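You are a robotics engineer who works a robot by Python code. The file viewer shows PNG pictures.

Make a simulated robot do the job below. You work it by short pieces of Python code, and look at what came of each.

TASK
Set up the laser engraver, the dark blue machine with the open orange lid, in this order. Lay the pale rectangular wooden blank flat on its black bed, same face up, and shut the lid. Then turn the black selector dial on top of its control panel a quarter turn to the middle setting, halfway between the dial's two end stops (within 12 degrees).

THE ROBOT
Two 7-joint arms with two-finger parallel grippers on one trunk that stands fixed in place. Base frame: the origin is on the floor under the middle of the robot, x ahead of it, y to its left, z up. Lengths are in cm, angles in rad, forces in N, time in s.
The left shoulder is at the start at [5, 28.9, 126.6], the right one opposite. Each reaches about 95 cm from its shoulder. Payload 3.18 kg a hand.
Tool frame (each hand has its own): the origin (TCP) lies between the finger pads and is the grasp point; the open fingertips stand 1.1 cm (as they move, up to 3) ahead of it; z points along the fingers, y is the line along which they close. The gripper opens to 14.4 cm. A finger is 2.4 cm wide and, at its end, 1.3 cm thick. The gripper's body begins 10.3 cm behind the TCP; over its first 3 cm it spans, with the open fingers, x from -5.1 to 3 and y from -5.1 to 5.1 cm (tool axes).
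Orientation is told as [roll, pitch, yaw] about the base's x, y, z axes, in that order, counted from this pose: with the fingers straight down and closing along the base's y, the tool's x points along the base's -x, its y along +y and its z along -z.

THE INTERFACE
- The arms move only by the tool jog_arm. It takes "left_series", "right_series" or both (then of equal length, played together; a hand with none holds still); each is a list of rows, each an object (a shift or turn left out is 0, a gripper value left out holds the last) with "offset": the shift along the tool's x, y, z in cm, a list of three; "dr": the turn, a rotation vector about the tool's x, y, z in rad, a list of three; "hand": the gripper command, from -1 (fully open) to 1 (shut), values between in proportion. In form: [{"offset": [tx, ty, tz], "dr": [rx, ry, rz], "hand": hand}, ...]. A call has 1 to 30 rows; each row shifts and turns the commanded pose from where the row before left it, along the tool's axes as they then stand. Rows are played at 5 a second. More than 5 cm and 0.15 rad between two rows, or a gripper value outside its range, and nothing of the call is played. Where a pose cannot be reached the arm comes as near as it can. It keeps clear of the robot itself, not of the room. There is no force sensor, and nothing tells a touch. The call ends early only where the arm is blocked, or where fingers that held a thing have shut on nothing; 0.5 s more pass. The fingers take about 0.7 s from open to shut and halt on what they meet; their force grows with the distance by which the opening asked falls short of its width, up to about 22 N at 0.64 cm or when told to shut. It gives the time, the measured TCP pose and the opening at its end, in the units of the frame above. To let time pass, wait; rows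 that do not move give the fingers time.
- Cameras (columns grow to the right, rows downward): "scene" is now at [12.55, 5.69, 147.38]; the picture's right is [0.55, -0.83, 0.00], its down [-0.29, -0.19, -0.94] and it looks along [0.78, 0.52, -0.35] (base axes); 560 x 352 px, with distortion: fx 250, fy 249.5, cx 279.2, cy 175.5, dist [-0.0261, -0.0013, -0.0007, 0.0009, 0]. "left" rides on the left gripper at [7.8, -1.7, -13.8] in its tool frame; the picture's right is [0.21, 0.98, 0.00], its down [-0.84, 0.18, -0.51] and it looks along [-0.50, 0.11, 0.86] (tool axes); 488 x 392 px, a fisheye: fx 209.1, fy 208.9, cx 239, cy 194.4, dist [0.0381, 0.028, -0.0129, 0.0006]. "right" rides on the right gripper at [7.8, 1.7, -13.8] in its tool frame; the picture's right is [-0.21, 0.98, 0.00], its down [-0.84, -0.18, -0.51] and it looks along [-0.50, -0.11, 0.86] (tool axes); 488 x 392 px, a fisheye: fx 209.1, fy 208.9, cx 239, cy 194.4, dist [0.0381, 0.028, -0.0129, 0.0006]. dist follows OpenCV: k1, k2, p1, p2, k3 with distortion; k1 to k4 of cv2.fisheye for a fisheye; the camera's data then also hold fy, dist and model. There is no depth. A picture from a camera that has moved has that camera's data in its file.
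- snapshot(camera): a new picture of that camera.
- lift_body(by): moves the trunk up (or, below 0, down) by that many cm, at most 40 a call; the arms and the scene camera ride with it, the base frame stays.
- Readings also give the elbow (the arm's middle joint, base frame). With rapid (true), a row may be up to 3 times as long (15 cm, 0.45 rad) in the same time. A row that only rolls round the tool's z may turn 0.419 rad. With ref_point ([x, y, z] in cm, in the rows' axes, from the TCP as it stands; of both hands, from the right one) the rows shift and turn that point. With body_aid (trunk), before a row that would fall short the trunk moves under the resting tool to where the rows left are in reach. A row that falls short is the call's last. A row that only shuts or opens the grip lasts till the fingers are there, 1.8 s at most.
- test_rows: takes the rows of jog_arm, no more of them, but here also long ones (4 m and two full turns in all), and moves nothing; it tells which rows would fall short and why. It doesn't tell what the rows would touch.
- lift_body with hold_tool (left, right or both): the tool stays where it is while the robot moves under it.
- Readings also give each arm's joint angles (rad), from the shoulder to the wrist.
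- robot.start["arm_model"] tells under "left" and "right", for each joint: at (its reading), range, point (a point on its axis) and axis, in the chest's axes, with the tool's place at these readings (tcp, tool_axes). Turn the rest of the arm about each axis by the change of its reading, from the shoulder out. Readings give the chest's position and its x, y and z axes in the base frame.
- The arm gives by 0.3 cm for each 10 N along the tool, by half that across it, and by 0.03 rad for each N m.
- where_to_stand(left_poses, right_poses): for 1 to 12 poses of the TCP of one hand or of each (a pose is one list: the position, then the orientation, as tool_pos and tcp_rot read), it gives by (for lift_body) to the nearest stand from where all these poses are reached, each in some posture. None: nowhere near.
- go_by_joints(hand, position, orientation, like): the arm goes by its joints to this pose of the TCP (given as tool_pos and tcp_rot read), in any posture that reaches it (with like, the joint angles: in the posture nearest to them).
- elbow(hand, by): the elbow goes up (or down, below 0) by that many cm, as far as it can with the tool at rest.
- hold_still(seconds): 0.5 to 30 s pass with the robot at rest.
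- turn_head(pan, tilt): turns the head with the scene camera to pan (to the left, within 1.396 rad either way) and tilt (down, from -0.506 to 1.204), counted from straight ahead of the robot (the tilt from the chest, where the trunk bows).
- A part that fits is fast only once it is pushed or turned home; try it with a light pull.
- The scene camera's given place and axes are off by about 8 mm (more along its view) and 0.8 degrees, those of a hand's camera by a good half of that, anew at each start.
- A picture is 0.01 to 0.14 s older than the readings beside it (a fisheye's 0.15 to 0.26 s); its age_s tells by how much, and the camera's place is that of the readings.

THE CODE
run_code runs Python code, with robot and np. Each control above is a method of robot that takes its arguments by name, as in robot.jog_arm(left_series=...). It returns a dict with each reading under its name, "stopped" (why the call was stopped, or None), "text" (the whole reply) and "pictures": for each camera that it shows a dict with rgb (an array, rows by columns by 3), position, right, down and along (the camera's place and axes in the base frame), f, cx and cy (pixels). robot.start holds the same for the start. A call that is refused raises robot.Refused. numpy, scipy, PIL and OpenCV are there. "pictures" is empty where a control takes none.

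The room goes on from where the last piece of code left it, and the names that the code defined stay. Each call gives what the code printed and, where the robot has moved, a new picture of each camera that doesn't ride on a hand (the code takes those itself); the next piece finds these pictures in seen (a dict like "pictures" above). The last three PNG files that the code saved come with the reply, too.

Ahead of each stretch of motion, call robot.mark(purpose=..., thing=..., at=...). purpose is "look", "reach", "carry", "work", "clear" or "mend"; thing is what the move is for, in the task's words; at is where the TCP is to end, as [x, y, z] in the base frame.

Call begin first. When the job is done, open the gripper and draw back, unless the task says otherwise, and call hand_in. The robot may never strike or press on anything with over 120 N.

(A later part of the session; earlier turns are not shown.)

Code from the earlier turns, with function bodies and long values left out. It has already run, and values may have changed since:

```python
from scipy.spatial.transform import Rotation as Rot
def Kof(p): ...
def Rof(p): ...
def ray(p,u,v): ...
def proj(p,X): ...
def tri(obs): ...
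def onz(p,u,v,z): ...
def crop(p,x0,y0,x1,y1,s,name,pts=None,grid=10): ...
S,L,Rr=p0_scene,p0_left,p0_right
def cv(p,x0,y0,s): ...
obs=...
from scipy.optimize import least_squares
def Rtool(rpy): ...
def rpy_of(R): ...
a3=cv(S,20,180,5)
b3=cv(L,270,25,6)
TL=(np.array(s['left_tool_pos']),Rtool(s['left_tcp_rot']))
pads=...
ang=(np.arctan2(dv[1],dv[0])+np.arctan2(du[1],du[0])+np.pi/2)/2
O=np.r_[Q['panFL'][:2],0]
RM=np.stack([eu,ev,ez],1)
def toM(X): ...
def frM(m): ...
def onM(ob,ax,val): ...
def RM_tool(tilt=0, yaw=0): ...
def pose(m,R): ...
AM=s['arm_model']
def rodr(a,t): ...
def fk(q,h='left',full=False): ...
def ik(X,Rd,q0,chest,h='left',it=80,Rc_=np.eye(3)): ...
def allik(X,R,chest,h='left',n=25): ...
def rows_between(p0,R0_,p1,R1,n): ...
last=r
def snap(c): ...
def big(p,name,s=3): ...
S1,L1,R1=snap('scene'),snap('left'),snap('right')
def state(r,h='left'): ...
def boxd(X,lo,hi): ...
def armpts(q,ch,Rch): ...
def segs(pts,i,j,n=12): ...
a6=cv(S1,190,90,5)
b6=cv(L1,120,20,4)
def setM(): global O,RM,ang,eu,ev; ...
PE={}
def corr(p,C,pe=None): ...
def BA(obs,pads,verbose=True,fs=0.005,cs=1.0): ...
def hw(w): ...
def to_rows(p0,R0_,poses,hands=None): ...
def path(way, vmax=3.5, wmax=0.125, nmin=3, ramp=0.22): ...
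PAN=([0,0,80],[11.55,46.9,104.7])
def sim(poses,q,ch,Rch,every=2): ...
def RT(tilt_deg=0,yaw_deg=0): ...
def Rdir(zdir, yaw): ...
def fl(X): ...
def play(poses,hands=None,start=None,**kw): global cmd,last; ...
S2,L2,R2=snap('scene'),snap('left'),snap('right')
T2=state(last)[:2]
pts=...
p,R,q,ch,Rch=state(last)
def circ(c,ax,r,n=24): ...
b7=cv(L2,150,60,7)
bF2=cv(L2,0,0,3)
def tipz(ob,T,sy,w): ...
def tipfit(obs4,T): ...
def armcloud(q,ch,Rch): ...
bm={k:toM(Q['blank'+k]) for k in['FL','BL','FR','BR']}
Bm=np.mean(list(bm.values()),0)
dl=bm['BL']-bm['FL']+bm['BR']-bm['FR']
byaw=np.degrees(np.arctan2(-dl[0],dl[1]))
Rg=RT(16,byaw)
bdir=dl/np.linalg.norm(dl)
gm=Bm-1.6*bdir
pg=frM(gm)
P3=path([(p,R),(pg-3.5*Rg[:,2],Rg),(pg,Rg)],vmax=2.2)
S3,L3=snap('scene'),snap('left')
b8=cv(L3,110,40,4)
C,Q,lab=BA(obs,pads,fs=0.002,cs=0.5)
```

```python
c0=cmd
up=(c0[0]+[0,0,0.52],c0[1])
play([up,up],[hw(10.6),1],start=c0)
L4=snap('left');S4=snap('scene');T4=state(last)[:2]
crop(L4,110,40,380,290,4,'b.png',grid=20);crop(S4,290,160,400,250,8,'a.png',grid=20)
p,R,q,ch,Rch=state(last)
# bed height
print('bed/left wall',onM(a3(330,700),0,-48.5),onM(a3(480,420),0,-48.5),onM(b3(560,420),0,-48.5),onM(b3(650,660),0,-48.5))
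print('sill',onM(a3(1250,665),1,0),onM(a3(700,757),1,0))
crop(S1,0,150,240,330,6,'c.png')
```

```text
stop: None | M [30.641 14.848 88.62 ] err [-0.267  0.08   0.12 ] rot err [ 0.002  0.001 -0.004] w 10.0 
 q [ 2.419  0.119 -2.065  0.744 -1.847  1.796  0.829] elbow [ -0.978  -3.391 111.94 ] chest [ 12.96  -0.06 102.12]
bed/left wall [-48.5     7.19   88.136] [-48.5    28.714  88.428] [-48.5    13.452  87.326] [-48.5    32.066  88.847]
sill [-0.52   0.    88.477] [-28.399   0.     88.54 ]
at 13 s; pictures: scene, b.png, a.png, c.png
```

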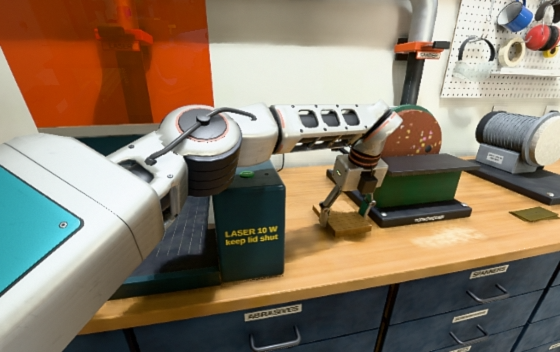

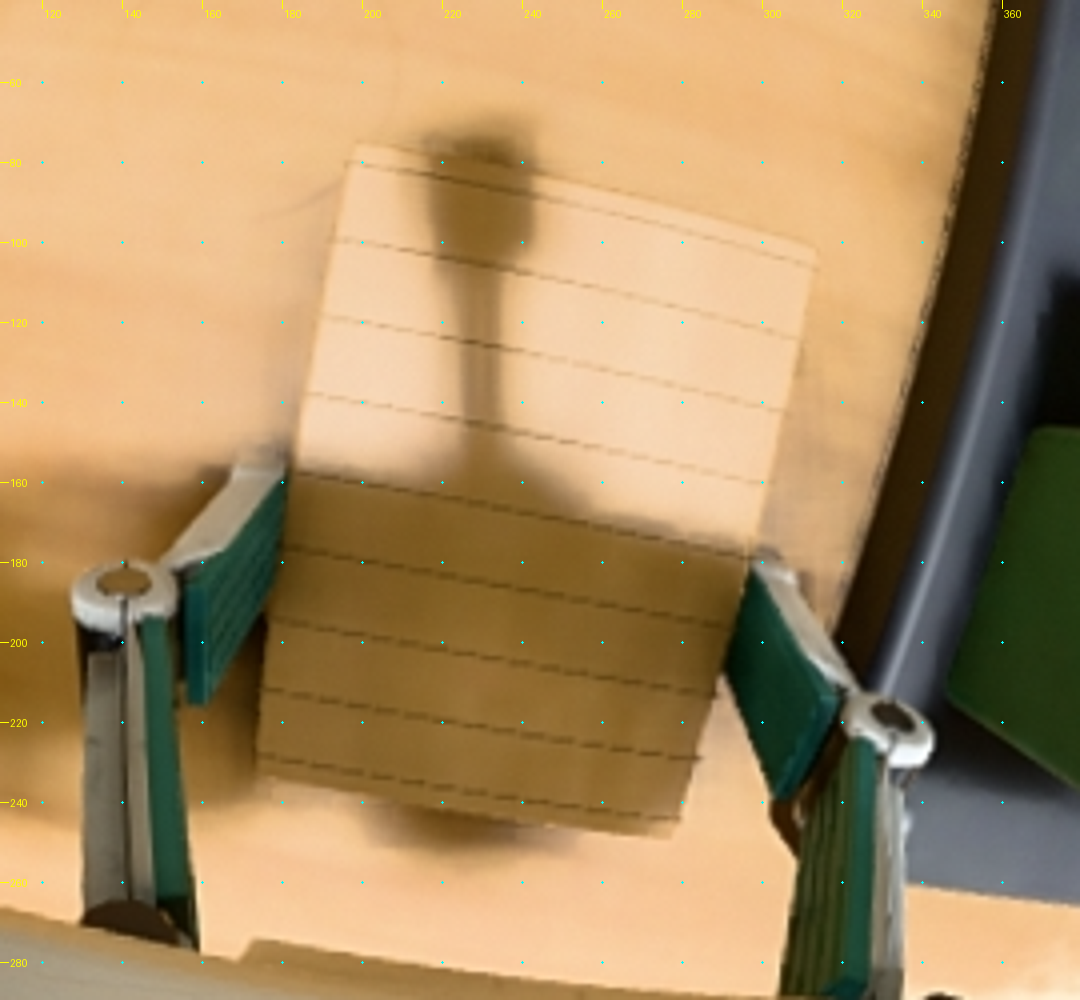

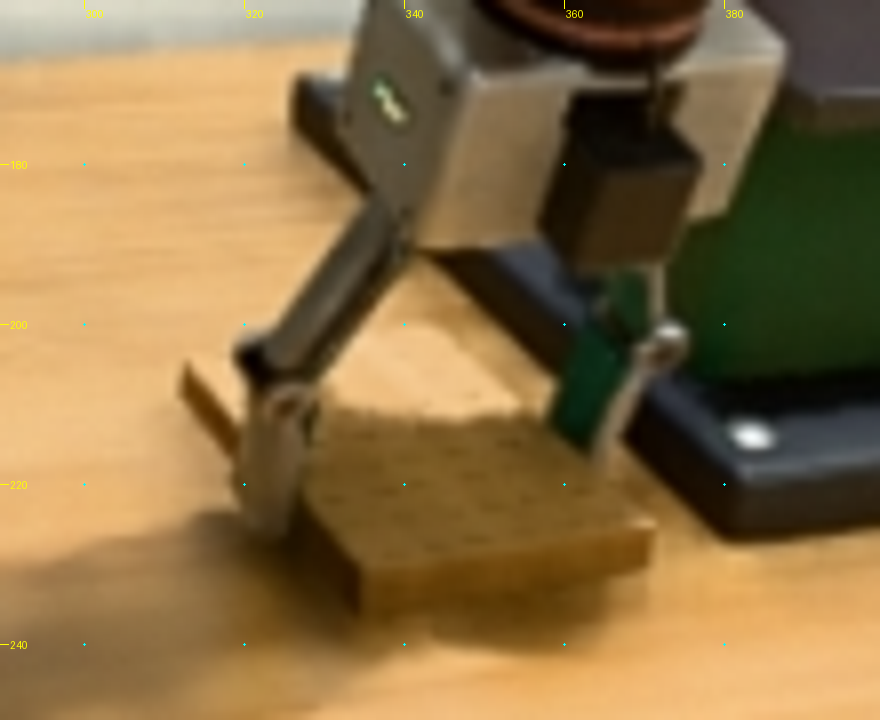

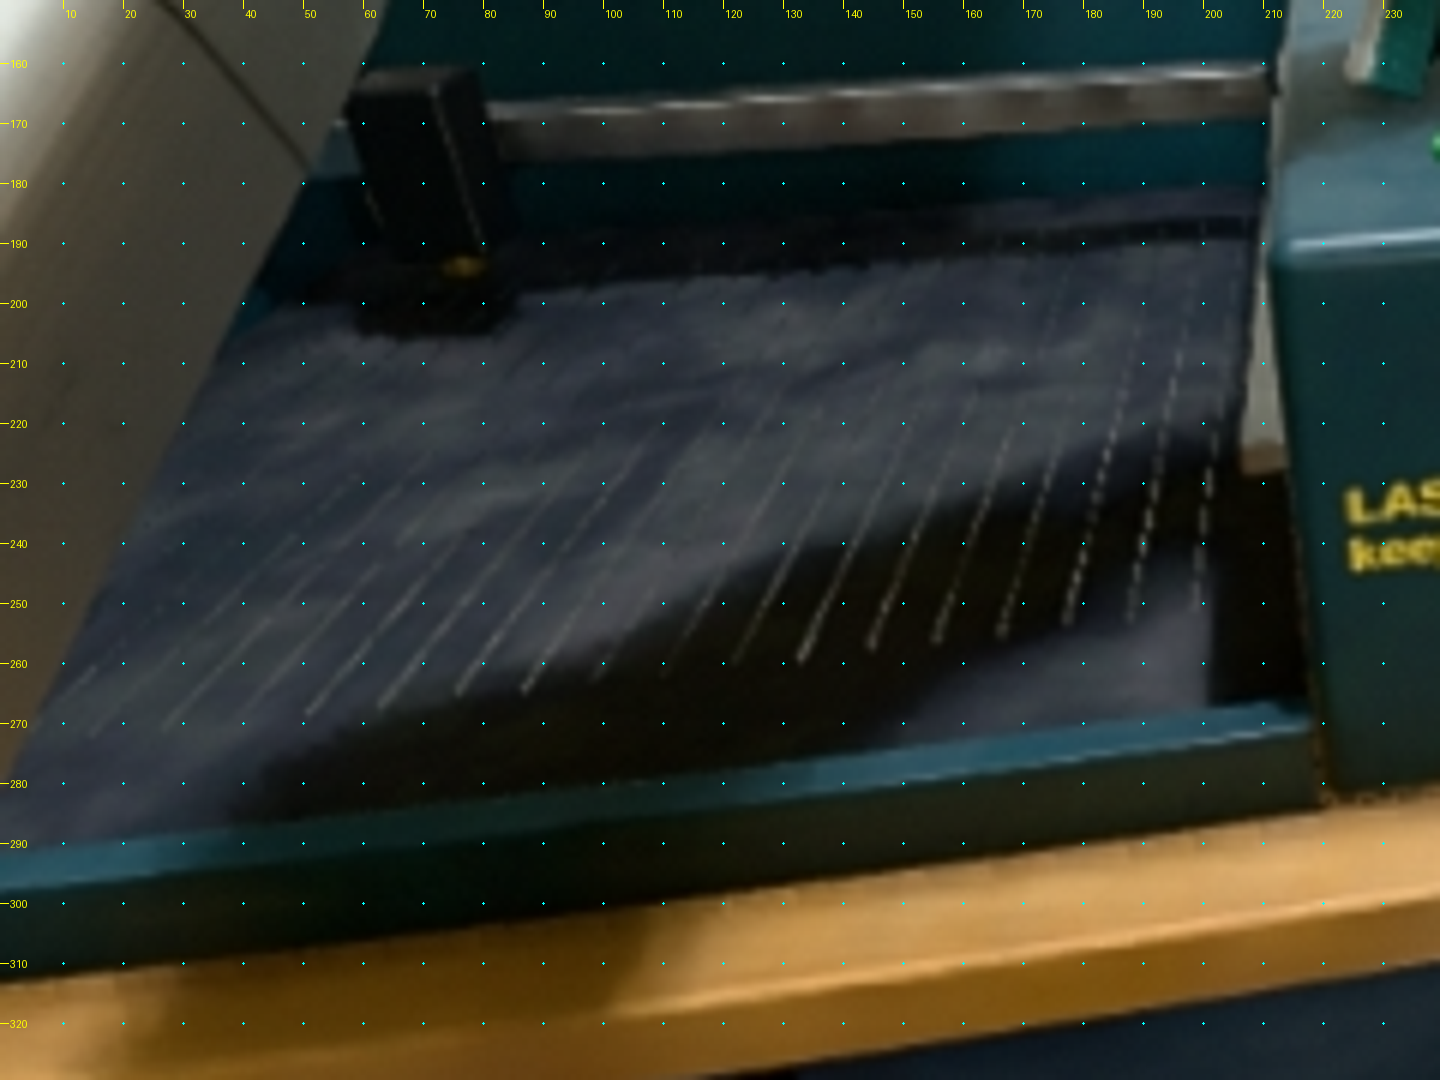

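```python
def tri_vz(ol):
    A=[];b_=[]
    for pic,u,v in ol:
        o,d=ray(corr(pic,C),u,v);o=toM(o)[1:];d=(d@RM)[1:];n=np.array([-d[1],d[0]])/np.linalg.norm(d);A.append(n);b_.append(n@o)
    x=np.linalg.lstsq(np.array(A),np.array(b_),rcond=None)[0];return x,np.array(A)@x-b_
a9=cv(S1,0,150,6)
print('line ends',tri_vz([a9(801,661),a9(524,693),a9(306,716),a9(1001,636),b6(805,465),b6(836,444),b6(918,388),a3(568,672),a3(685,659),b3(482,350),b3(146,542),b3(329,434)]))
print('sill top back',tri_vz([a9(600,780),a9(1100,722),b6(713,390),b6(1150,142),a3(700,735),a3(1000,690)]))
print('sill top front',tri_vz([a9(600,808),a9(1100,750),b6(698,360),b6(1000,198),a3(700,757),a3(1000,712)]))
print('bed back',tri_vz([a9(1100,198),a3(1100,237)]), onM(a9(1100,198),1,44.9))
print('bench edge',tri_vz([a9(800,990),a9(1300,912),b6(600,352),b6(1000,130)]))
Rp=RT(16,0)
for tu,tv in [(-22,17)]:
    way=[(cmd[0],cmd[1]),(frM([30,13,99]),Rg),(frM([22,10.5,112]),RT(16,byaw)),(frM([6,10,115]),RT(16,2)),(frM([-10,12,112]),Rp),(frM([tu,tv-1.5,99]),Rp)]
    P4=path(way,vmax=4);print(len(P4));qq=q
    P5=path([way[-1],(frM([tu,tv,91]),Rp)])
    for i,(pp_,RR) in enumerate(P4+P5):
        qq,e=ik(pp_,RR,qq,ch,Rc_=Rch);cl=armcloud(qq,ch,Rch)
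        tips=np.array([pp_+RR@[sx*1.2,sy,2] for sx in(1,-1) for sy in np.linspace(-6.5,6.5,7)])
        print(i,toM(pp_).round(1),round(e,3),qq.round(2),toM(armpts(qq,ch,Rch)[3]).round(0),'pan',boxd(cl,*PAN).min().round(1),'lwall',boxd(cl,[-50,0,80],[-48,46,104.7]).min().round(1),'lid',boxd(cl,[-49,20,144],[0,37,150]).min().round(1),'tips',boxd(tips,[0,0,80],[11.5,46,106.7]).min().round(1))
    print(robot.test_rows(left_series=to_rows(*cmd,P4+P5[-1:]))['text'])
qbed=qq
```

```text
line ends (array([ 6.299, 88.465]), array([ 0.077,  0.09 ,  0.061,  0.028,  0.178,  0.194,  0.259, -0.162,
        0.043, -0.089, -0.459, -0.172]))
sill top back (array([ 0.959, 88.955]), array([-0.163, -0.028, -0.066,  0.016,  0.024,  0.201]))
sill top front (array([-0.37 , 89.065]), array([-0.209, -0.043,  0.082, -0.145,  0.043,  0.251]))
bed back (array([43.134, 88.459]), array([0., 0.])) [-12.504  44.9    87.736]
bench edge (array([-3.896, 85.47 ]), array([ 0.03 , -0.019, -0.401,  0.395]))
23
0 [30.9 14.7 89.1] 0.001 [ 2.42  0.1  -2.07  0.71 -1.84  1.81  0.8 ] [ -0.  -4. 112.] pan 2.6 lwall 30.7 lid 31.6 tips 12.8
1 [30.8 14.4 91.1] 0.0 [ 2.45  0.09 -2.07  0.69 -1.84  1.84  0.77] [ -0.  -4. 113.] pan 3.6 lwall 30.8 lid 31.0 tips 12.8
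2 [30.6 13.8 94.3] 0.0 [ 2.49  0.07 -2.08  0.66 -1.83  1.9   0.72] [ -0.  -5. 115.] pan 5.4 lwall 31.0 lid 30.0 tips 12.5
3 [30.1 13.2 98.1] 0.0 [ 2.54  0.05 -2.1   0.62 -1.83  1.98  0.65] [ -0.  -6. 116.] pan 7.4 lwall 31.1 lid 28.9 tips 12.0
4 [ 29.3  12.5 101.8] 0.0 [ 2.6   0.04 -2.12  0.59 -1.82  2.05  0.58] [ -1.  -7. 118.] pan 9.3 lwall 31.2 lid 27.5 tips 11.2
5 [ 27.8  11.8 105.3] 0.0 [ 2.66  0.05 -2.14  0.61 -1.82  2.11  0.53] [ -2.  -8. 120.] pan 11.1 lwall 31.0 lid 25.5 tips 9.7
6 [ 25.8  11.2 108.6] 0.0 [ 2.74  0.09 -2.15  0.66 -1.82  2.17  0.5 ] [ -4.  -8. 122.] pan 13.0 lwall 30.5 lid 23.4 tips 7.7
7 [ 23.1  10.6 111.3] 0.0 [ 2.81  0.14 -2.16  0.75 -1.82  2.2   0.5 ] [ -6.  -8. 124.] pan 15.1 lwall 29.8 lid 21.2 tips 5.7
8 [ 19.6  10.3 112.9] 0.0 [ 2.89  0.24 -2.15  0.91 -1.82  2.2   0.53] [-10.  -7. 126.] pan 17.4 lwall 28.7 lid 19.0 tips 4.3
9 [ 15.8  10.2 113.9] 0.0 [ 2.95  0.35 -2.11  1.06 -1.87  2.23  0.55] [-15.  -5. 127.] pan 19.4 lwall 27.4 lid 17.1 tips 4.9
10 [ 12.   10.1 114.6] 0.0 [ 2.94  0.48 -1.98  1.19 -2.06  2.37  0.51] [-18.  -3. 126.] pan 20.3 lwall 25.7 lid 15.5 tips 5.6
11 [  8.1  10.  114.9] 0.0 [ 2.95  0.59 -1.89  1.3  -2.2   2.49  0.45] [-22.  -2. 125.] pan 21.5 lwall 23.8 lid 14.4 tips 6.0
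12 [  4.2  10.  114.9] 0.0 [ 2.95  0.7  -1.82  1.4  -2.34  2.61  0.37] [-25.  -0. 124.] pan 22.7 lwall 21.6 lid 13.6 tips 6.0
13 [  0.3  10.3 114.6] 0.0 [ 2.95  0.8  -1.77  1.5  -2.47  2.74  0.26] [-29.   1. 122.] pan 24.0 lwall 19.1 lid 13.0 tips 5.6
14 [ -3.5  10.9 113.9] 0.012 [ 2.95  0.91 -1.73  1.58 -2.59  2.84  0.15] [-32.   1. 120.] pan 25.4 lwall 16.2 lid 12.7 tips 4.9
15 [ -7.2  11.5 112.9] 0.047 [ 2.95  1.02 -1.72  1.66 -2.62  2.84  0.12] [-35.   2. 117.] pan 26.1 lwall 12.8 lid 12.7 tips 4.0
16 [-10.8  12.2 111.7] 0.076 [ 2.95  1.13 -1.71  1.74 -2.65  2.84  0.07] [-38.   2. 115.] pan 26.2 lwall 9.3 lid 13.0 tips 5.1
17 [-14.   12.9 109.6] 0.086 [ 2.95  1.23 -1.71  1.8  -2.68  2.84  0.03] [-41.   1. 112.] pan 26.0 lwall 5.7 lid 13.9 tips 7.6
18 [-16.8  13.6 107. ] 0.077 [ 2.95  1.33 -1.73  1.86 -2.72  2.84 -0.01] [-43.   1. 110.] pan 25.5 lwall 2.2 lid 15.3 tips 10.3
19 [-19.1  14.3 103.9] 0.054 [ 2.95  1.42 -1.75  1.91 -2.77  2.84 -0.06] [-45.  -0. 107.] pan 24.9 lwall 0.0 lid 17.1 tips 12.6
20 [-20.8  15.  101.2] 0.028 [ 2.95  1.49 -1.77  1.95 -2.81  2.84 -0.1 ] [-47.  -1. 105.] pan 24.5 lwall 0.0 lid 18.7 tips 14.3
21 [-21.7  15.4  99.6] 0.009 [ 2.95  1.53 -1.79  1.97 -2.83  2.84 -0.12] [-48.  -1. 104.] pan 24.4 lwall 0.0 lid 19.8 tips 15.2
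22 [-22.   15.5  99. ] 0.003 [ 2.95  1.54 -1.79  1.97 -2.84  2.84 -0.13] [-48.  -2. 104.] pan 24.4 lwall 0.0 lid 20.1 tips 15.5
23 [-22.   15.7  98. ] 0.0 [ 2.93  1.56 -1.79  1.99 -2.8   2.78 -0.08] [-48.  -2. 103.] pan 23.9 lwall 0.0 lid 20.8 tips 15.5
24 [-22.   16.2  95. ] 0.0 [ 2.88  1.6  -1.81  2.02 -2.69  2.61  0.07] [-49.  -2. 102.] pan 22.3 lwall 0.0 lid 23.2 tips 15.5
25 [-22.   16.8  92. ] 0.0 [ 2.85  1.63 -1.86  2.04 -2.62  2.47  0.17] [-49.  -3. 101.] pan 21.1 lwall 0.0 lid 25.7 tips 15.5
26 [-22.  17.  91.] 0.001 [ 2.84  1.65 -1.88  2.05 -2.6   2.43  0.2 ] [-50.  -3. 101.] pan 20.8 lwall 0.0 lid 26.6 tips 15.5
left hand would fall short: row 15, 16, 17, 18, 19, 20, 21, 22, 23 (row 15: joint 1, 6 at its end (1 is at the shoulder); short by 0.7 cm and 0.0 rad; another posture of the arm reaches the last pose; with body_aid the robot looks for a place from which the rows are in reach)
at 13 s; pictures: scene
```

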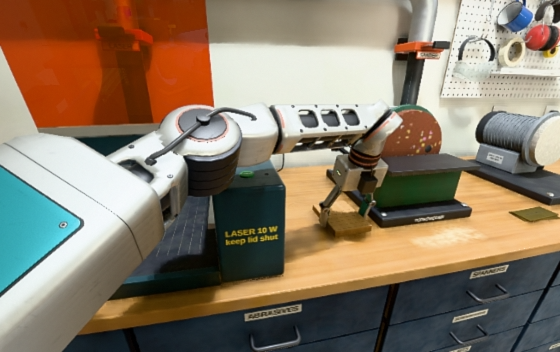

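```python
def report(tag,pp_,RR,qq,e,ch_,Rch_):
    cl=armcloud(qq,ch_,Rch_);ap=armpts(qq,ch_,Rch_)
    tips=np.array([pp_+RR@[sx*1.2,sy,2] for sx in(1,-1) for sy in np.linspace(-6.5,6.5,7)])
    print(tag,toM(pp_).round(1),round(e,3),qq.round(2),'el',toM(ap[3]).round(0),'wr',toM(ap[5]).round(0),'pan',boxd(cl,*PAN).min().round(1),'lw',boxd(cl,[-50,0,80],[-48,46,104.7]).min().round(1),'lid',boxd(cl,[-49,20,144],[0,37,150]).min().round(1),'tip',boxd(tips,[0,0,80],[11.5,46,106.7]).min().round(1))
def simp(P_,qq,ch_,Rch_,every=2,tag=''):
    for i,(pp_,RR) in enumerate(P_):
        qq,e=ik(pp_,RR,qq,ch_,Rc_=Rch_)
        if i%every==0 or i==len(P_)-1 or e>3e-3: report(tag+str(i),pp_,RR,qq,e,ch_,Rch_)
    return qq
pa=frM([24,6,94])
P4=path([cmd,(frM([30.2,13.6,91.5]),Rg),(pa,Rp)],vmax=2.5);qq=simp(P4,q,ch,Rch,tag='a')
for th in np.radians([24,18,12,6,0]):
    c_=np.array([3*np.cos(th)+21.7*np.sin(th),0,106.25-21.7*(1-np.cos(th))-3*np.sin(th)]);Rc2=Rot.from_euler('y',th).as_matrix()
    pp_=pa+[0,0,c_[2]-ch[2]];qq,e=ik(pp_,Rp,qq,c_,Rc_=Rc2);report('t',pp_,Rp,qq,e,c_,Rc2)
chU=np.array([3,0,126.6]);I3=np.eye(3);pb=pa+[0,0,24.5]
P5=path([(pb,Rp),(frM([6,9,117]),Rp),(frM([-11,12.5,111]),Rp),(frM([-23,17.5,98]),Rp)],vmax=4);qq=simp(P5,qq,chU,I3,3,'b')
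P6=path([P5[-1],(frM([-23,19,91]),Rp)]);qq=simp(P6,qq,chU,I3,9,'c')
H=np.array([43.2,105.0])
def lidpt(th,r,n,u=-24.35):
    th=np.radians(th);return frM(np.r_[u,H+r*np.array([-np.cos(th),np.sin(th)])+n*np.array([np.sin(th),np.cos(th)])])
def lidpose(th,tilt): 
    RR=RT(tilt);return lidpt(th,46.1,-3.85)-0.6*RR[:,2],RR
g=lidpose(80,48)
P7=path([P6[-1],(frM([-23.5,15,103]),RT(18)),(frM([-24,12,130]),RT(32)),(frM([-24.3,14.5,150]),RT(45)),(g[0]-8*g[1][:,2],g[1])],vmax=4.5);qq=simp(P7,qq,chU,I3,3,'d')
qq=simp([g],qq,chU,I3)
P8=[lidpose(th,10+38*th/80) for th in np.linspace(80,0,21)];qq=simp(P8,qq,chU,I3,2,'e')
```

```text
a0 [30.9 14.7 88.9] 0.0 [ 2.42  0.11 -2.07  0.72 -1.84  1.8   0.81] el [ -0.  -4. 112.] wr [ 31.   8. 113.] pan 2.4 lw 30.7 lid 31.7 tip 12.8
a2 [30.2 13.6 91.5] 0.0 [ 2.47  0.13 -2.07  0.78 -1.84  1.84  0.82] el [ -1.  -4. 114.] wr [ 31.   7. 116.] pan 4.2 lw 30.4 lid 30.0 tip 12.1
a4 [27.7 10.3 93.4] 0.0 [ 2.57  0.23 -2.04  1.06 -1.85  1.84  0.94] el [ -5.  -2. 117.] wr [ 28.   3. 118.] pan 6.8 lw 29.2 lid 27.3 tip 9.6
a6 [25.   7.1 94. ] 0.0 [ 2.63  0.32 -2.02  1.28 -1.85  1.83  1.05] el [ -9.  -1. 119.] wr [ 25.   0. 118.] pan 9.2 lw 28.2 lid 26.1 tip 7.0
a8 [24.  6. 94.] 0.0 [ 2.65  0.35 -2.01  1.36 -1.86  1.83  1.09] el [-10.  -1. 119.] wr [ 24.  -1. 118.] pan 9.6 lw 27.9 lid 25.9 tip 6.0
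t [24.  6. 95.] 0.0 [ 2.55  0.32 -2.03  1.29 -1.84  1.82  1.06] el [-10.  -2. 120.] wr [ 24.  -1. 119.] pan 10.7 lw 27.9 lid 25.9 tip 6.0
t [24.   6.  96.1] 0.0 [ 2.43  0.28 -2.06  1.2  -1.81  1.81  1.  ] el [-10.  -4. 121.] wr [ 24.  -1. 120.] pan 11.9 lw 28.2 lid 26.4 tip 6.0
t [24.  6. 97.] 0.0 [ 2.3   0.23 -2.08  1.08 -1.79  1.8   0.94] el [ -9.  -6. 121.] wr [ 24.  -1. 121.] pan 12.8 lw 28.7 lid 27.0 tip 6.0
t [24.   6.  97.7] 0.001 [ 2.16  0.17 -2.11  0.94 -1.76  1.8   0.86] el [ -9.  -9. 121.] wr [ 24.  -1. 122.] pan 13.3 lw 29.4 lid 28.0 tip 6.0
t [24.   6.  98.1] 0.0 [ 2.01  0.09 -2.14  0.76 -1.74  1.81  0.76] el [ -8. -12. 120.] wr [ 24.  -1. 122.] pan 13.6 lw 30.4 lid 29.6 tip 6.0
b0 [ 23.3   6.1 118.5] 0.001 [ 2.03  0.12 -2.14  0.81 -1.74  1.8   0.78] el [ -9. -11. 141.] wr [ 23.  -1. 143.] pan 32.3 lw 39.0 lid 21.2 tip 10.9
b3 [ 14.3   7.5 118. ] 0.0 [ 2.14  0.41 -2.14  1.25 -1.78  1.72  0.94] el [-19.  -6. 144.] wr [ 14.   1. 142.] pan 32.9 lw 37.2 lid 16.5 tip 9.0
b6 [  2.7   9.6 116.4] 0.0 [ 2.27  0.72 -2.22  1.6  -1.86  1.68  0.99] el [-30.  -4. 144.] wr [  3.   3. 141.] pan 31.3 lw 34.5 lid 13.4 tip 7.4
b9 [ -8.3  11.8 112.5] 0.0 [ 2.37  1.01 -2.35  1.82 -1.98  1.66  0.95] el [-41.  -4. 140.] wr [ -8.   5. 137.] pan 28.8 lw 30.4 lid 12.3 tip 3.9
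b12 [-17.4  14.7 105.7] 0.0 [ 2.42  1.28 -2.49  1.89 -2.14  1.61  0.85] el [-48.  -5. 134.] wr [-17.   8. 130.] pan 27.4 lw 24.2 lid 14.2 tip 10.9
b15 [-22.7  17.3  98.5] 0.0 [ 2.35  1.41 -2.55  1.84 -2.21  1.47  0.8 ] el [-51.  -6. 130.] wr [-23.  10. 123.] pan 26.6 lw 19.1 lid 18.7 tip 16.2
b16 [-23.   17.5  98. ] 0.0 [ 2.33  1.41 -2.55  1.83 -2.21  1.45  0.8 ] el [-51.  -6. 130.] wr [-23.  11. 122.] pan 26.6 lw 18.7 lid 19.1 tip 16.5
c0 [-23.   17.7  97.1] 0.0 [ 2.31  1.41 -2.55  1.82 -2.2   1.42  0.81] el [-51.  -6. 130.] wr [-23.  11. 121.] pan 26.2 lw 18.4 lid 19.5 tip 16.5
c3 [-23.  19.  91.] 0.0 [ 2.11  1.33 -2.54  1.73 -2.13  1.18  0.93] el [-49.  -4. 130.] wr [-23.  12. 115.] pan 23.4 lw 16.7 lid 19.9 tip 16.5
d0 [-23.   18.7  91.7] 0.0 [ 2.14  1.34 -2.55  1.75 -2.15  1.21  0.92] el [-49.  -4. 130.] wr [-23.  12. 116.] pan 23.7 lw 16.8 lid 19.9 tip 16.5
d3 [-23.4  15.4 101. ] 0.0 [ 2.44  1.5  -2.53  1.94 -2.33  1.63  0.76] el [-53.  -7. 128.] wr [-23.   8. 125.] pan 28.1 lw 18.2 lid 18.1 tip 16.9
d6 [-23.7  13.3 113.6] 0.0 [ 2.67  1.54 -2.39  2.07 -2.51  2.07  0.54] el [-54.  -8. 128.] wr [-24.   3. 137.] pan 35.6 lw 20.1 lid 14.0 tip 17.8
d9 [-23.9  12.1 126.3] 0.0 [ 2.84  1.42 -2.28  2.03 -2.59  2.35  0.35] el [-53.  -8. 133.] wr [-24.  -0. 148.] pan 44.9 lw 23.8 lid 16.0 tip 24.5
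d12 [-24.1  12.5 139. ] 0.0 [ 2.95  1.23 -2.22  1.86 -2.61  2.45  0.18] el [-52.  -9. 140.] wr [-24.  -3. 159.] pan 47.6 lw 29.6 lid 19.8 tip 34.8
d15 [-24.3  15.4 151.3] 0.0 [ 2.93  1.04 -2.12  1.55 -2.64  2.4   0.02] el [-48. -11. 147.] wr [-24.  -3. 169.] pan 48.3 lw 33.4 lid 21.8 tip 45.9
d18 [-24.3  24.3 155.3] 0.0 [ 2.75  0.92 -2.03  1.14 -2.58  2.15 -0.07] el [-43.  -9. 148.] wr [-24.   6. 172.] pan 47.1 lw 34.5 lid 19.0 tip 49.7
d19 [-24.4  25.  155.5] 0.0 [ 2.73  0.91 -2.02  1.11 -2.57  2.13 -0.07] el [-43.  -9. 149.] wr [-24.   6. 172.] pan 47.0 lw 34.5 lid 18.7 tip 49.9
0 [-24.4  31.  150.1] 0.0 [ 2.58  0.97 -1.96  1.07 -2.55  1.96 -0.  ] el [-42.  -7. 145.] wr [-24.  12. 167.] pan 45.9 lw 32.5 lid 12.1 tip 44.9
e0 [-24.4  31.  150.1] 0.0 [ 2.58  0.97 -1.96  1.07 -2.55  1.96 -0.  ] el [-42.  -7. 145.] wr [-24.  12. 167.] pan 45.9 lw 32.5 lid 12.1 tip 44.9
e2 [-24.4  24.9 148.1] 0.0 [ 2.7   1.05 -2.03  1.32 -2.59  2.16  0.02] el [-45.  -8. 145.] wr [-24.   7. 166.] pan 46.7 lw 32.0 lid 14.8 tip 43.0
e4 [-24.4  19.1 145.2] 0.0 [ 2.8   1.12 -2.09  1.54 -2.62  2.34  0.05] el [-48.  -9. 143.] wr [-24.   3. 164.] pan 47.2 lw 31.3 lid 17.0 tip 40.4
e6 [-24.4  13.9 141.5] 0.0 [ 2.88  1.19 -2.14  1.74 -2.64  2.49  0.08] el [-50.  -9. 142.] wr [-24.  -1. 162.] pan 47.5 lw 30.3 lid 19.0 tip 37.1
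e8 [-24.4   9.2 137.2] 0.0 [ 2.94  1.26 -2.17  1.92 -2.64  2.61  0.13] el [-52.  -9. 140.] wr [-24.  -4. 158.] pan 47.6 lw 28.8 lid 20.6 tip 33.3
e10 [-24.4   5.1 132.2] 0.0 [ 2.94  1.35 -2.18  2.09 -2.64  2.69  0.2 ] el [-53.  -9. 137.] wr [-24.  -7. 154.] pan 47.4 lw 26.6 lid 21.2 tip 29.3
e12 [-24.4   1.8 126.7] 0.0 [ 2.9   1.44 -2.18  2.24 -2.62  2.71  0.3 ] el [-54.  -8. 133.] wr [-24.  -9. 149.] pan 47.0 lw 23.6 lid 22.2 tip 25.1
e14 [-24.3  -0.7 120.8] 0.0 [ 2.82  1.54 -2.19  2.37 -2.57  2.64  0.44] el [-55.  -9. 130.] wr [-24. -10. 144.] pan 43.0 lw 20.8 lid 23.9 tip 21.4
e16 [-24.3  -2.4 114.6] 0.0 [ 2.74  1.63 -2.25  2.46 -2.54  2.52  0.57] el [-56.  -9. 126.] wr [-24. -10. 139.] pan 38.5 lw 18.4 lid 25.6 tip 18.9
e18 [-24.4  -3.1 108.2] 0.0 [ 2.67  1.72 -2.37  2.49 -2.56  2.38  0.67] el [-57. -10. 123.] wr [-24.  -9. 133.] pan 34.0 lw 15.3 lid 26.7 tip 17.9
e20 [-24.3  -3.  101.7] 0.0 [ 2.62  1.79 -2.53  2.46 -2.58  2.2   0.73] el [-57. -11. 120.] wr [-24.  -7. 126.] pan 30.0 lw 13.4 lid 27.9 tip 17.9
at 13 s; pictures: none, as the robot has not moved
```

```python
lim=np.array(AM['left']['range'])
for h in[2,0,-3,-6,-9]:
    chU=np.array([3,0,126.6+h]);qq=np.array([2.11,1.33,-2.54,1.73,-2.13,1.18,0.93]);t0=46-h*0.9
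    g=lidpose(80,t0)
    P7=path([P6[-1],(frM([-23.5,15,103]),RT(20)),(frM([-24,12,130]),RT(38)),(frM([-24.3,14.5,150]),RT(t0)),(g[0]-8*g[1][:,2],g[1])],vmax=4.5)
    P8=[lidpose(th,np.interp(th,[0,10,25,45,80],[8,13,24,38,t0])) for th in np.linspace(80,0,21)]
    qs=[];es=[]
    for pp_,RR in P7+P8:
        qq,e=ik(pp_,RR,qq,chU);qs.append(qq);es.append(e)
    qs=np.array(qs);print(h,max(es).round(3),'max',qs.max(0).round(2),'min',qs.min(0).round(2),'end',qq.round(2),toM(armpts(qq,chU,I3)[3]),boxd(armcloud(qq,chU,I3),[-50,0,80],[0,46,105.5]).min().round(1))
print(robot.test_rows(left_series=to_rows(*cmd,P4))['text'])
```

```text
2 0.001 max [ 2.93  1.79 -1.96  2.48 -2.14  2.68  0.97] min [ 2.08  0.9  -2.55  1.04 -2.75  1.14 -0.11] end [ 2.57  1.79 -2.55  2.43 -2.54  2.11  0.77] [-57.393 -11.626 122.09 ] 14.1
0 0.001 max [ 2.95  1.78 -1.95  2.46 -2.15  2.71  0.92] min [ 2.14  0.88 -2.55  1.01 -2.73  1.21 -0.12] end [ 2.62  1.78 -2.52  2.43 -2.54  2.19  0.72] [-57.146 -11.311 120.292] 12.9
-3 0.001 max [ 2.95  1.73 -1.91  2.44 -2.16  2.79  0.86] min [ 2.22  0.85 -2.55  0.96 -2.75  1.31 -0.15] end [ 2.54  1.73 -2.36  2.42 -2.46  2.22  0.71] [-57.021 -10.755 119.321] 12.0
-6 0.001 max [ 2.95  1.69 -1.87  2.42 -2.18  2.84  0.79] min [ 2.31  0.81 -2.55  0.89 -2.77  1.41 -0.17] end [ 2.51  1.69 -2.24  2.41 -2.42  2.29  0.68] [-56.707 -10.236 117.795] 10.6
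-9 0.024 max [ 2.95  1.66 -1.84  2.39 -2.19  2.84  0.73] min [ 2.39  0.77 -2.55  0.82 -2.81  1.51 -0.19] end [ 2.58  1.66 -2.21  2.39 -2.4   2.39  0.62] [-56.196  -9.647 115.905] 8.9
every row is in reach
at 13 s; pictures: scene
```

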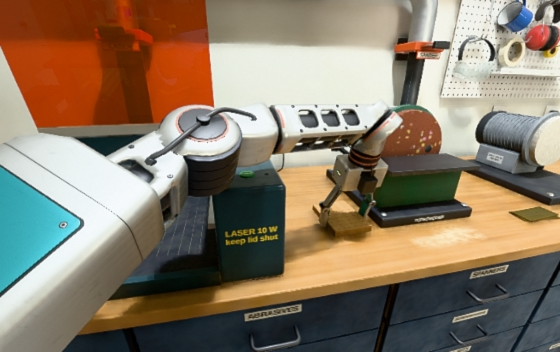

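```python
robot.mark(purpose='carry',thing='pale rectangular wooden blank',at=fl(frM([-23,19,91])))
play(P4,start=cmd)
L5=snap('left');S5=snap('scene')
crop(L5,110,40,380,290,4,'b.png',grid=20);crop(S5,270,100,400,230,7,'a.png',grid=20)
```

```text
stop: None | M [23.956  5.942 93.93 ] err [-0.044 -0.058 -0.07 ] rot err [-0.     0.001 -0.006] w 10.0 
 q [ 2.646  0.351 -2.005  1.365 -1.862  1.838  1.098] elbow [ -9.755  -0.779 118.97 ] chest [ 13.01  -0.07 102.13]
at 15 s; pictures: scene, b.png, a.png
```

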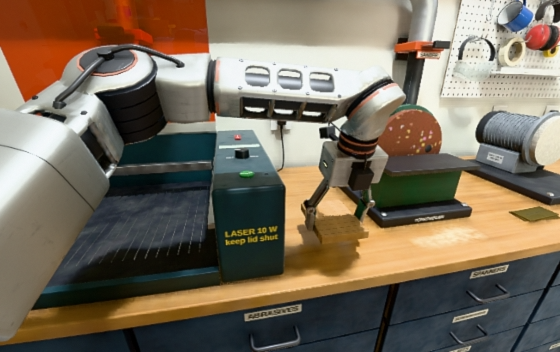

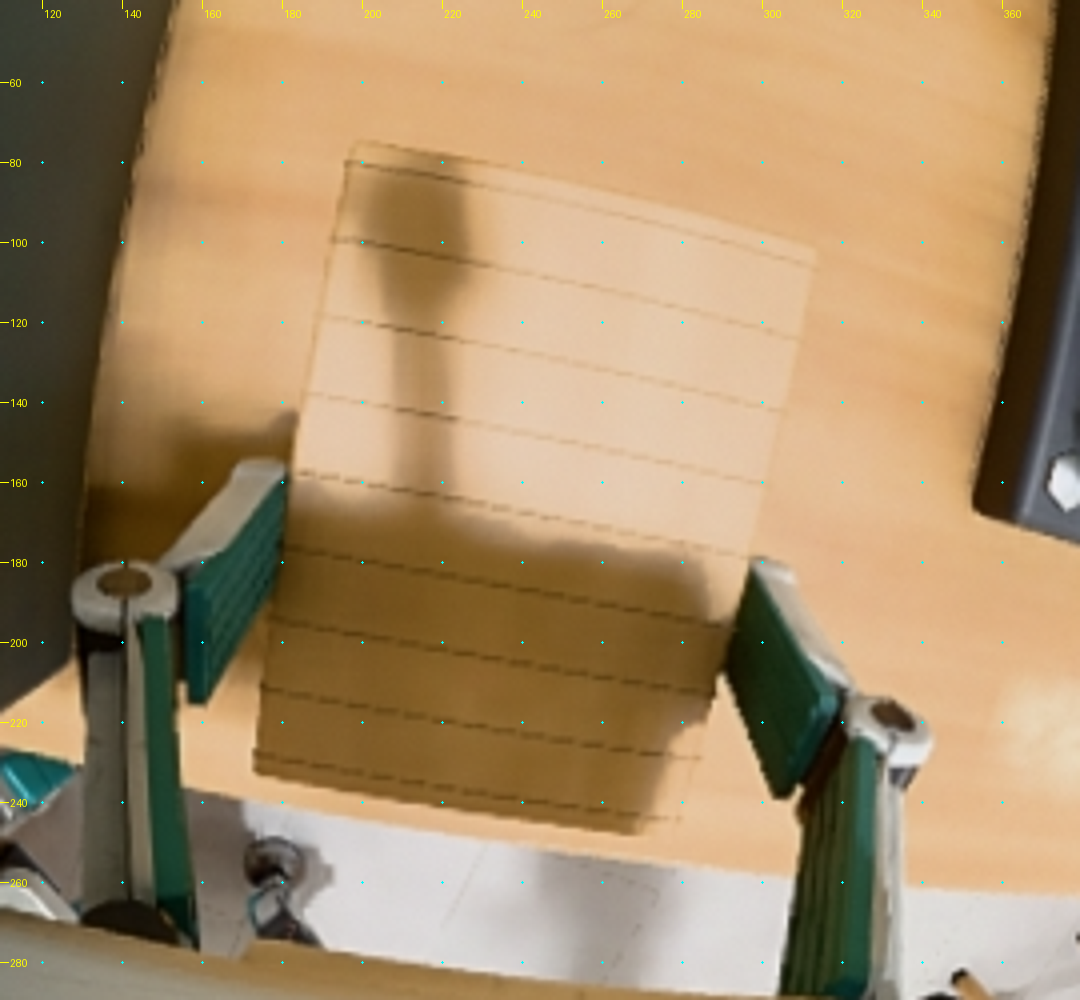

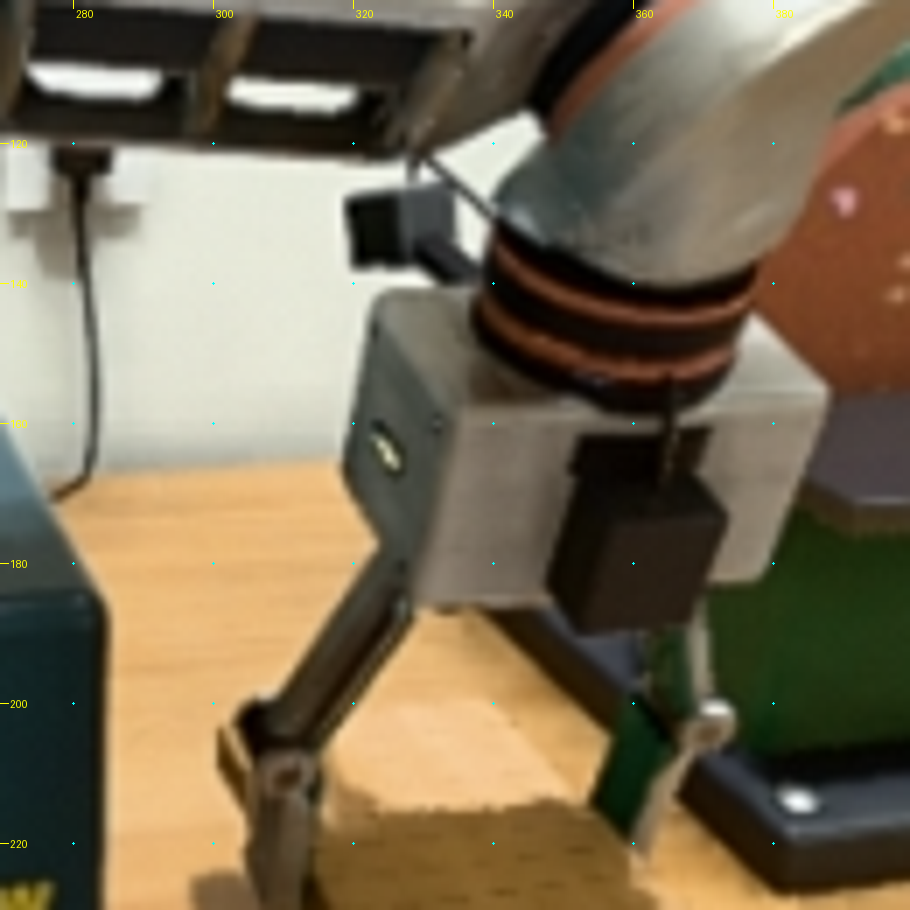

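```python
last=robot.lift_body(by=23);print(last['text'])
p,R,q,ch,Rch=state(last);print(toM(p))
P5=path([(p,R),(frM([6,9,max(116,p[2]-1)]),Rp),(frM([-11,12.5,111.5]),Rp),(frM([-23.5,17.5,97]),Rp)],vmax=4);qq=simp(P5,q,ch,Rch,3,'b')
P6=path([P5[-1],(frM([-24,19,91]),Rp)]);qq=simp(P6,qq,ch,Rch,9,'c')
print(robot.test_rows(left_series=to_rows(p,R,P5+P6))['text'])
L6=snap('left');S6=snap('scene');R6=snap('right')
big(L6,'b.png')
```

```text
clock: 19.0
left_tool_pos: [73.64, 19.64, 116.84]
left_tcp_rot: [0.0, 0.284, -2.355]
left_width: 10.0
left_joint angles: [2.004, 0.115, -2.086, 0.785, -1.803, 1.831, 0.777]
left_elbow: [38.83, 30.1, 139.04]
right_tool_pos: [53.4, -28.77, 133.83]
right_tcp_rot: [0.001, 0.241, -0.001]
right_width: 14.35
right_joint angles: [2.388, 0.435, -2.147, 1.054, -1.873, 2.683, 2.536]
right_elbow: [29.67, -41.63, 148.62]
trunk travel left (down, up): [-33.0, 3.9]
chest position: [3.1, 0.0, 125.04]
chest axes: [[1.0, 0.0, -0.0007], [0.0, 1.0, -0.0001], [0.0007, 0.0001, 1.0]]
head pan, tilt: [0.586, 0.356]
[ 23.793   6.062 116.84 ]
b0 [ 23.2   6.2 116.8] 0.001 [ 2.01  0.14 -2.09  0.83 -1.81  1.82  0.79] el [ -9. -11. 139.] wr [ 23.  -1. 141.] pan 30.6 lw 37.6 lid 21.0 tip 9.4
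b3 [ 14.5   7.5 116.6] 0.0 [ 2.12  0.42 -2.09  1.25 -1.84  1.77  0.94] el [-19.  -6. 142.] wr [ 15.   1. 141.] pan 31.5 lw 35.7 lid 16.6 tip 7.6
b6 [  3.5   9.5 115.7] 0.0 [ 2.24  0.72 -2.15  1.57 -1.9   1.74  0.96] el [-30.  -4. 142.] wr [  4.   3. 140.] pan 30.6 lw 32.8 lid 13.7 tip 6.8
b9 [ -7.2  11.5 113.1] 0.0 [ 2.35  1.   -2.26  1.79 -2.    1.74  0.91] el [-40.  -3. 139.] wr [ -7.   5. 137.] pan 28.9 lw 29.2 lid 12.3 tip 4.2
b12 [-16.4  14.3 107.5] 0.0 [ 2.42  1.26 -2.39  1.88 -2.15  1.71  0.8 ] el [-48.  -5. 133.] wr [-16.   7. 132.] pan 27.9 lw 23.6 lid 13.4 tip 9.9
b15 [-22.4  16.9  99.2] 0.0 [ 2.35  1.43 -2.47  1.86 -2.24  1.56  0.76] el [-52.  -6. 128.] wr [-22.  10. 123.] pan 26.5 lw 18.0 lid 18.5 tip 15.9
b17 [-23.5  17.5  97. ] 0.0 [ 2.32  1.45 -2.49  1.84 -2.24  1.5   0.76] el [-52.  -6. 128.] wr [-24.  11. 121.] pan 26.4 lw 16.7 lid 20.2 tip 17.0
c0 [-23.6  17.8  95.6] 0.001 [ 2.28  1.44 -2.5   1.82 -2.23  1.45  0.78] el [-52.  -6. 127.] wr [-24.  11. 120.] pan 25.8 lw 16.3 lid 21.0 tip 17.1
c2 [-24.  19.  91.] 0.001 [ 2.16  1.39 -2.52  1.75 -2.17  1.26  0.86] el [-50.  -5. 128.] wr [-24.  12. 115.] pan 24.3 lw 14.9 lid 21.5 tip 17.5
every row is in reach
at 19 s; pictures: scene, b.png
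```

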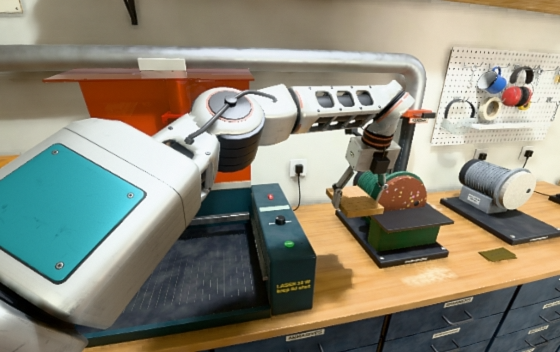

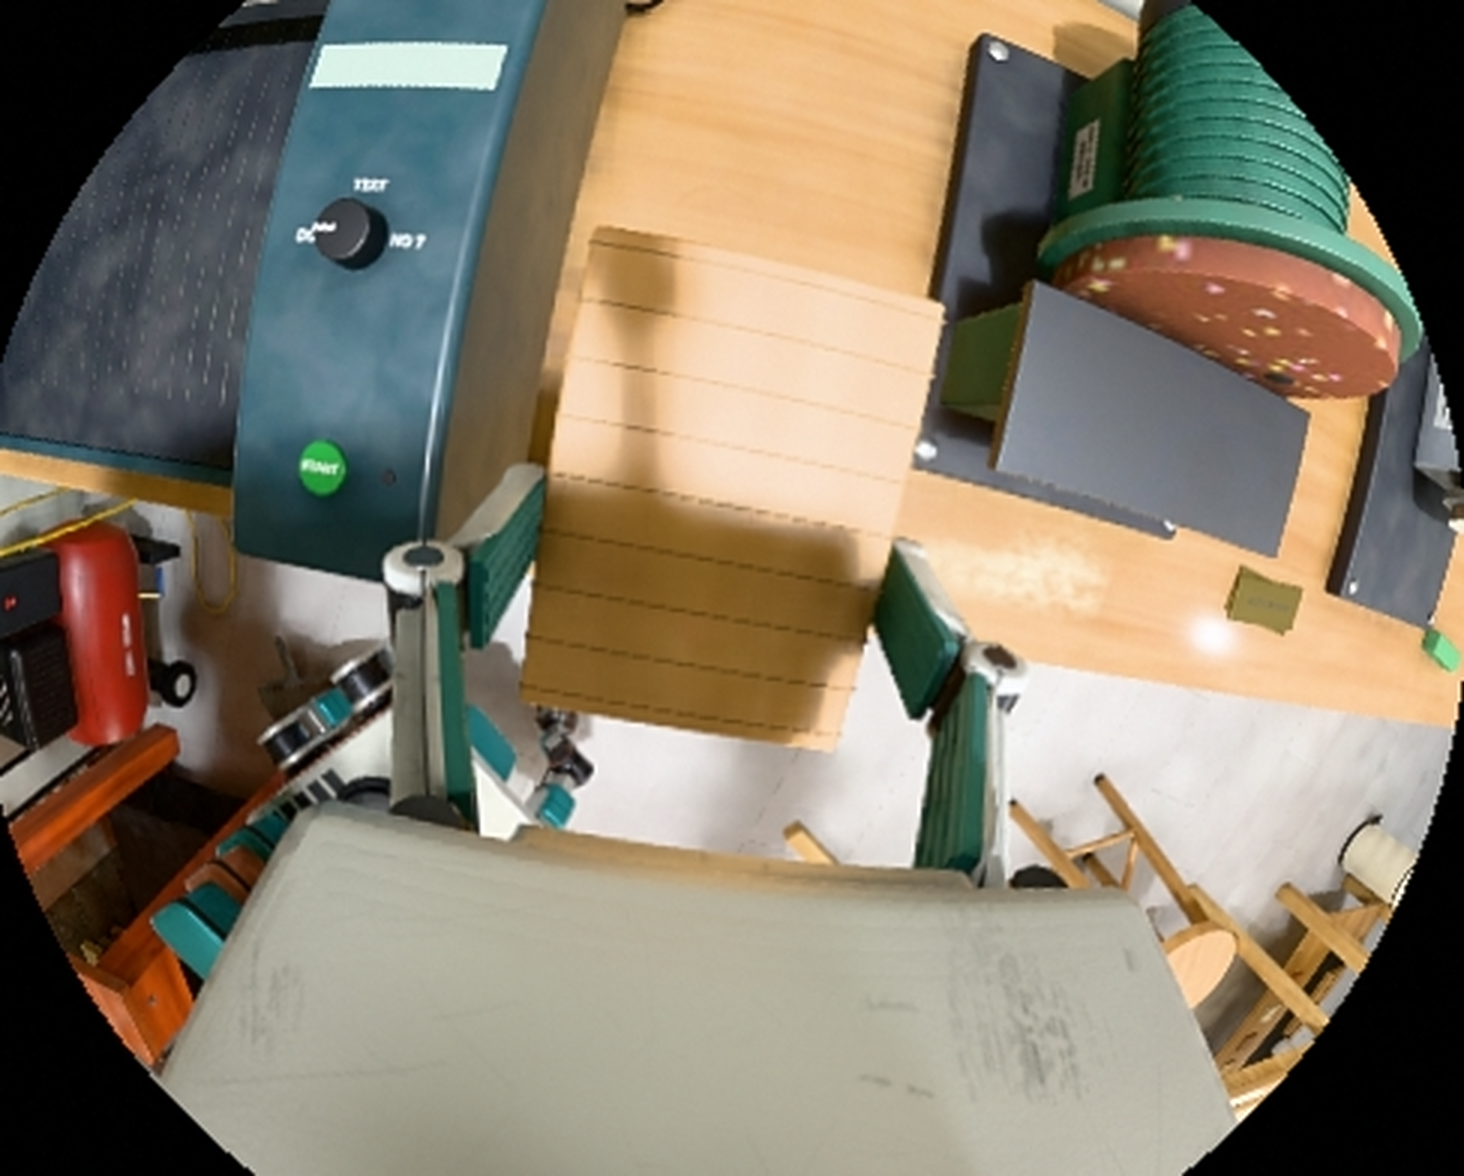

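```python
robot.mark(purpose='carry',thing='pale rectangular wooden blank',at=fl(frM([-24,19,91])))
play(P5)
L7=snap('left');S7=snap('scene');T7=state(last)[:2]
big(L7,'b.png');big(S7,'a.png',2)
crop(L6,0,0,200,200,6,'c.png')
```

```text
stop: None | M [-23.689  17.492  96.97 ] err [-0.189 -0.008 -0.03 ] rot err [ 0.001 -0.005  0.008] w 10.0 
 q [ 2.063  1.475 -2.206  1.834 -2.279  1.553  0.716] elbow [-52.034  -6.477 126.4  ] chest [  3.08   0.01 125.08]
at 23 s; pictures: scene, b.png, a.png, c.png
```

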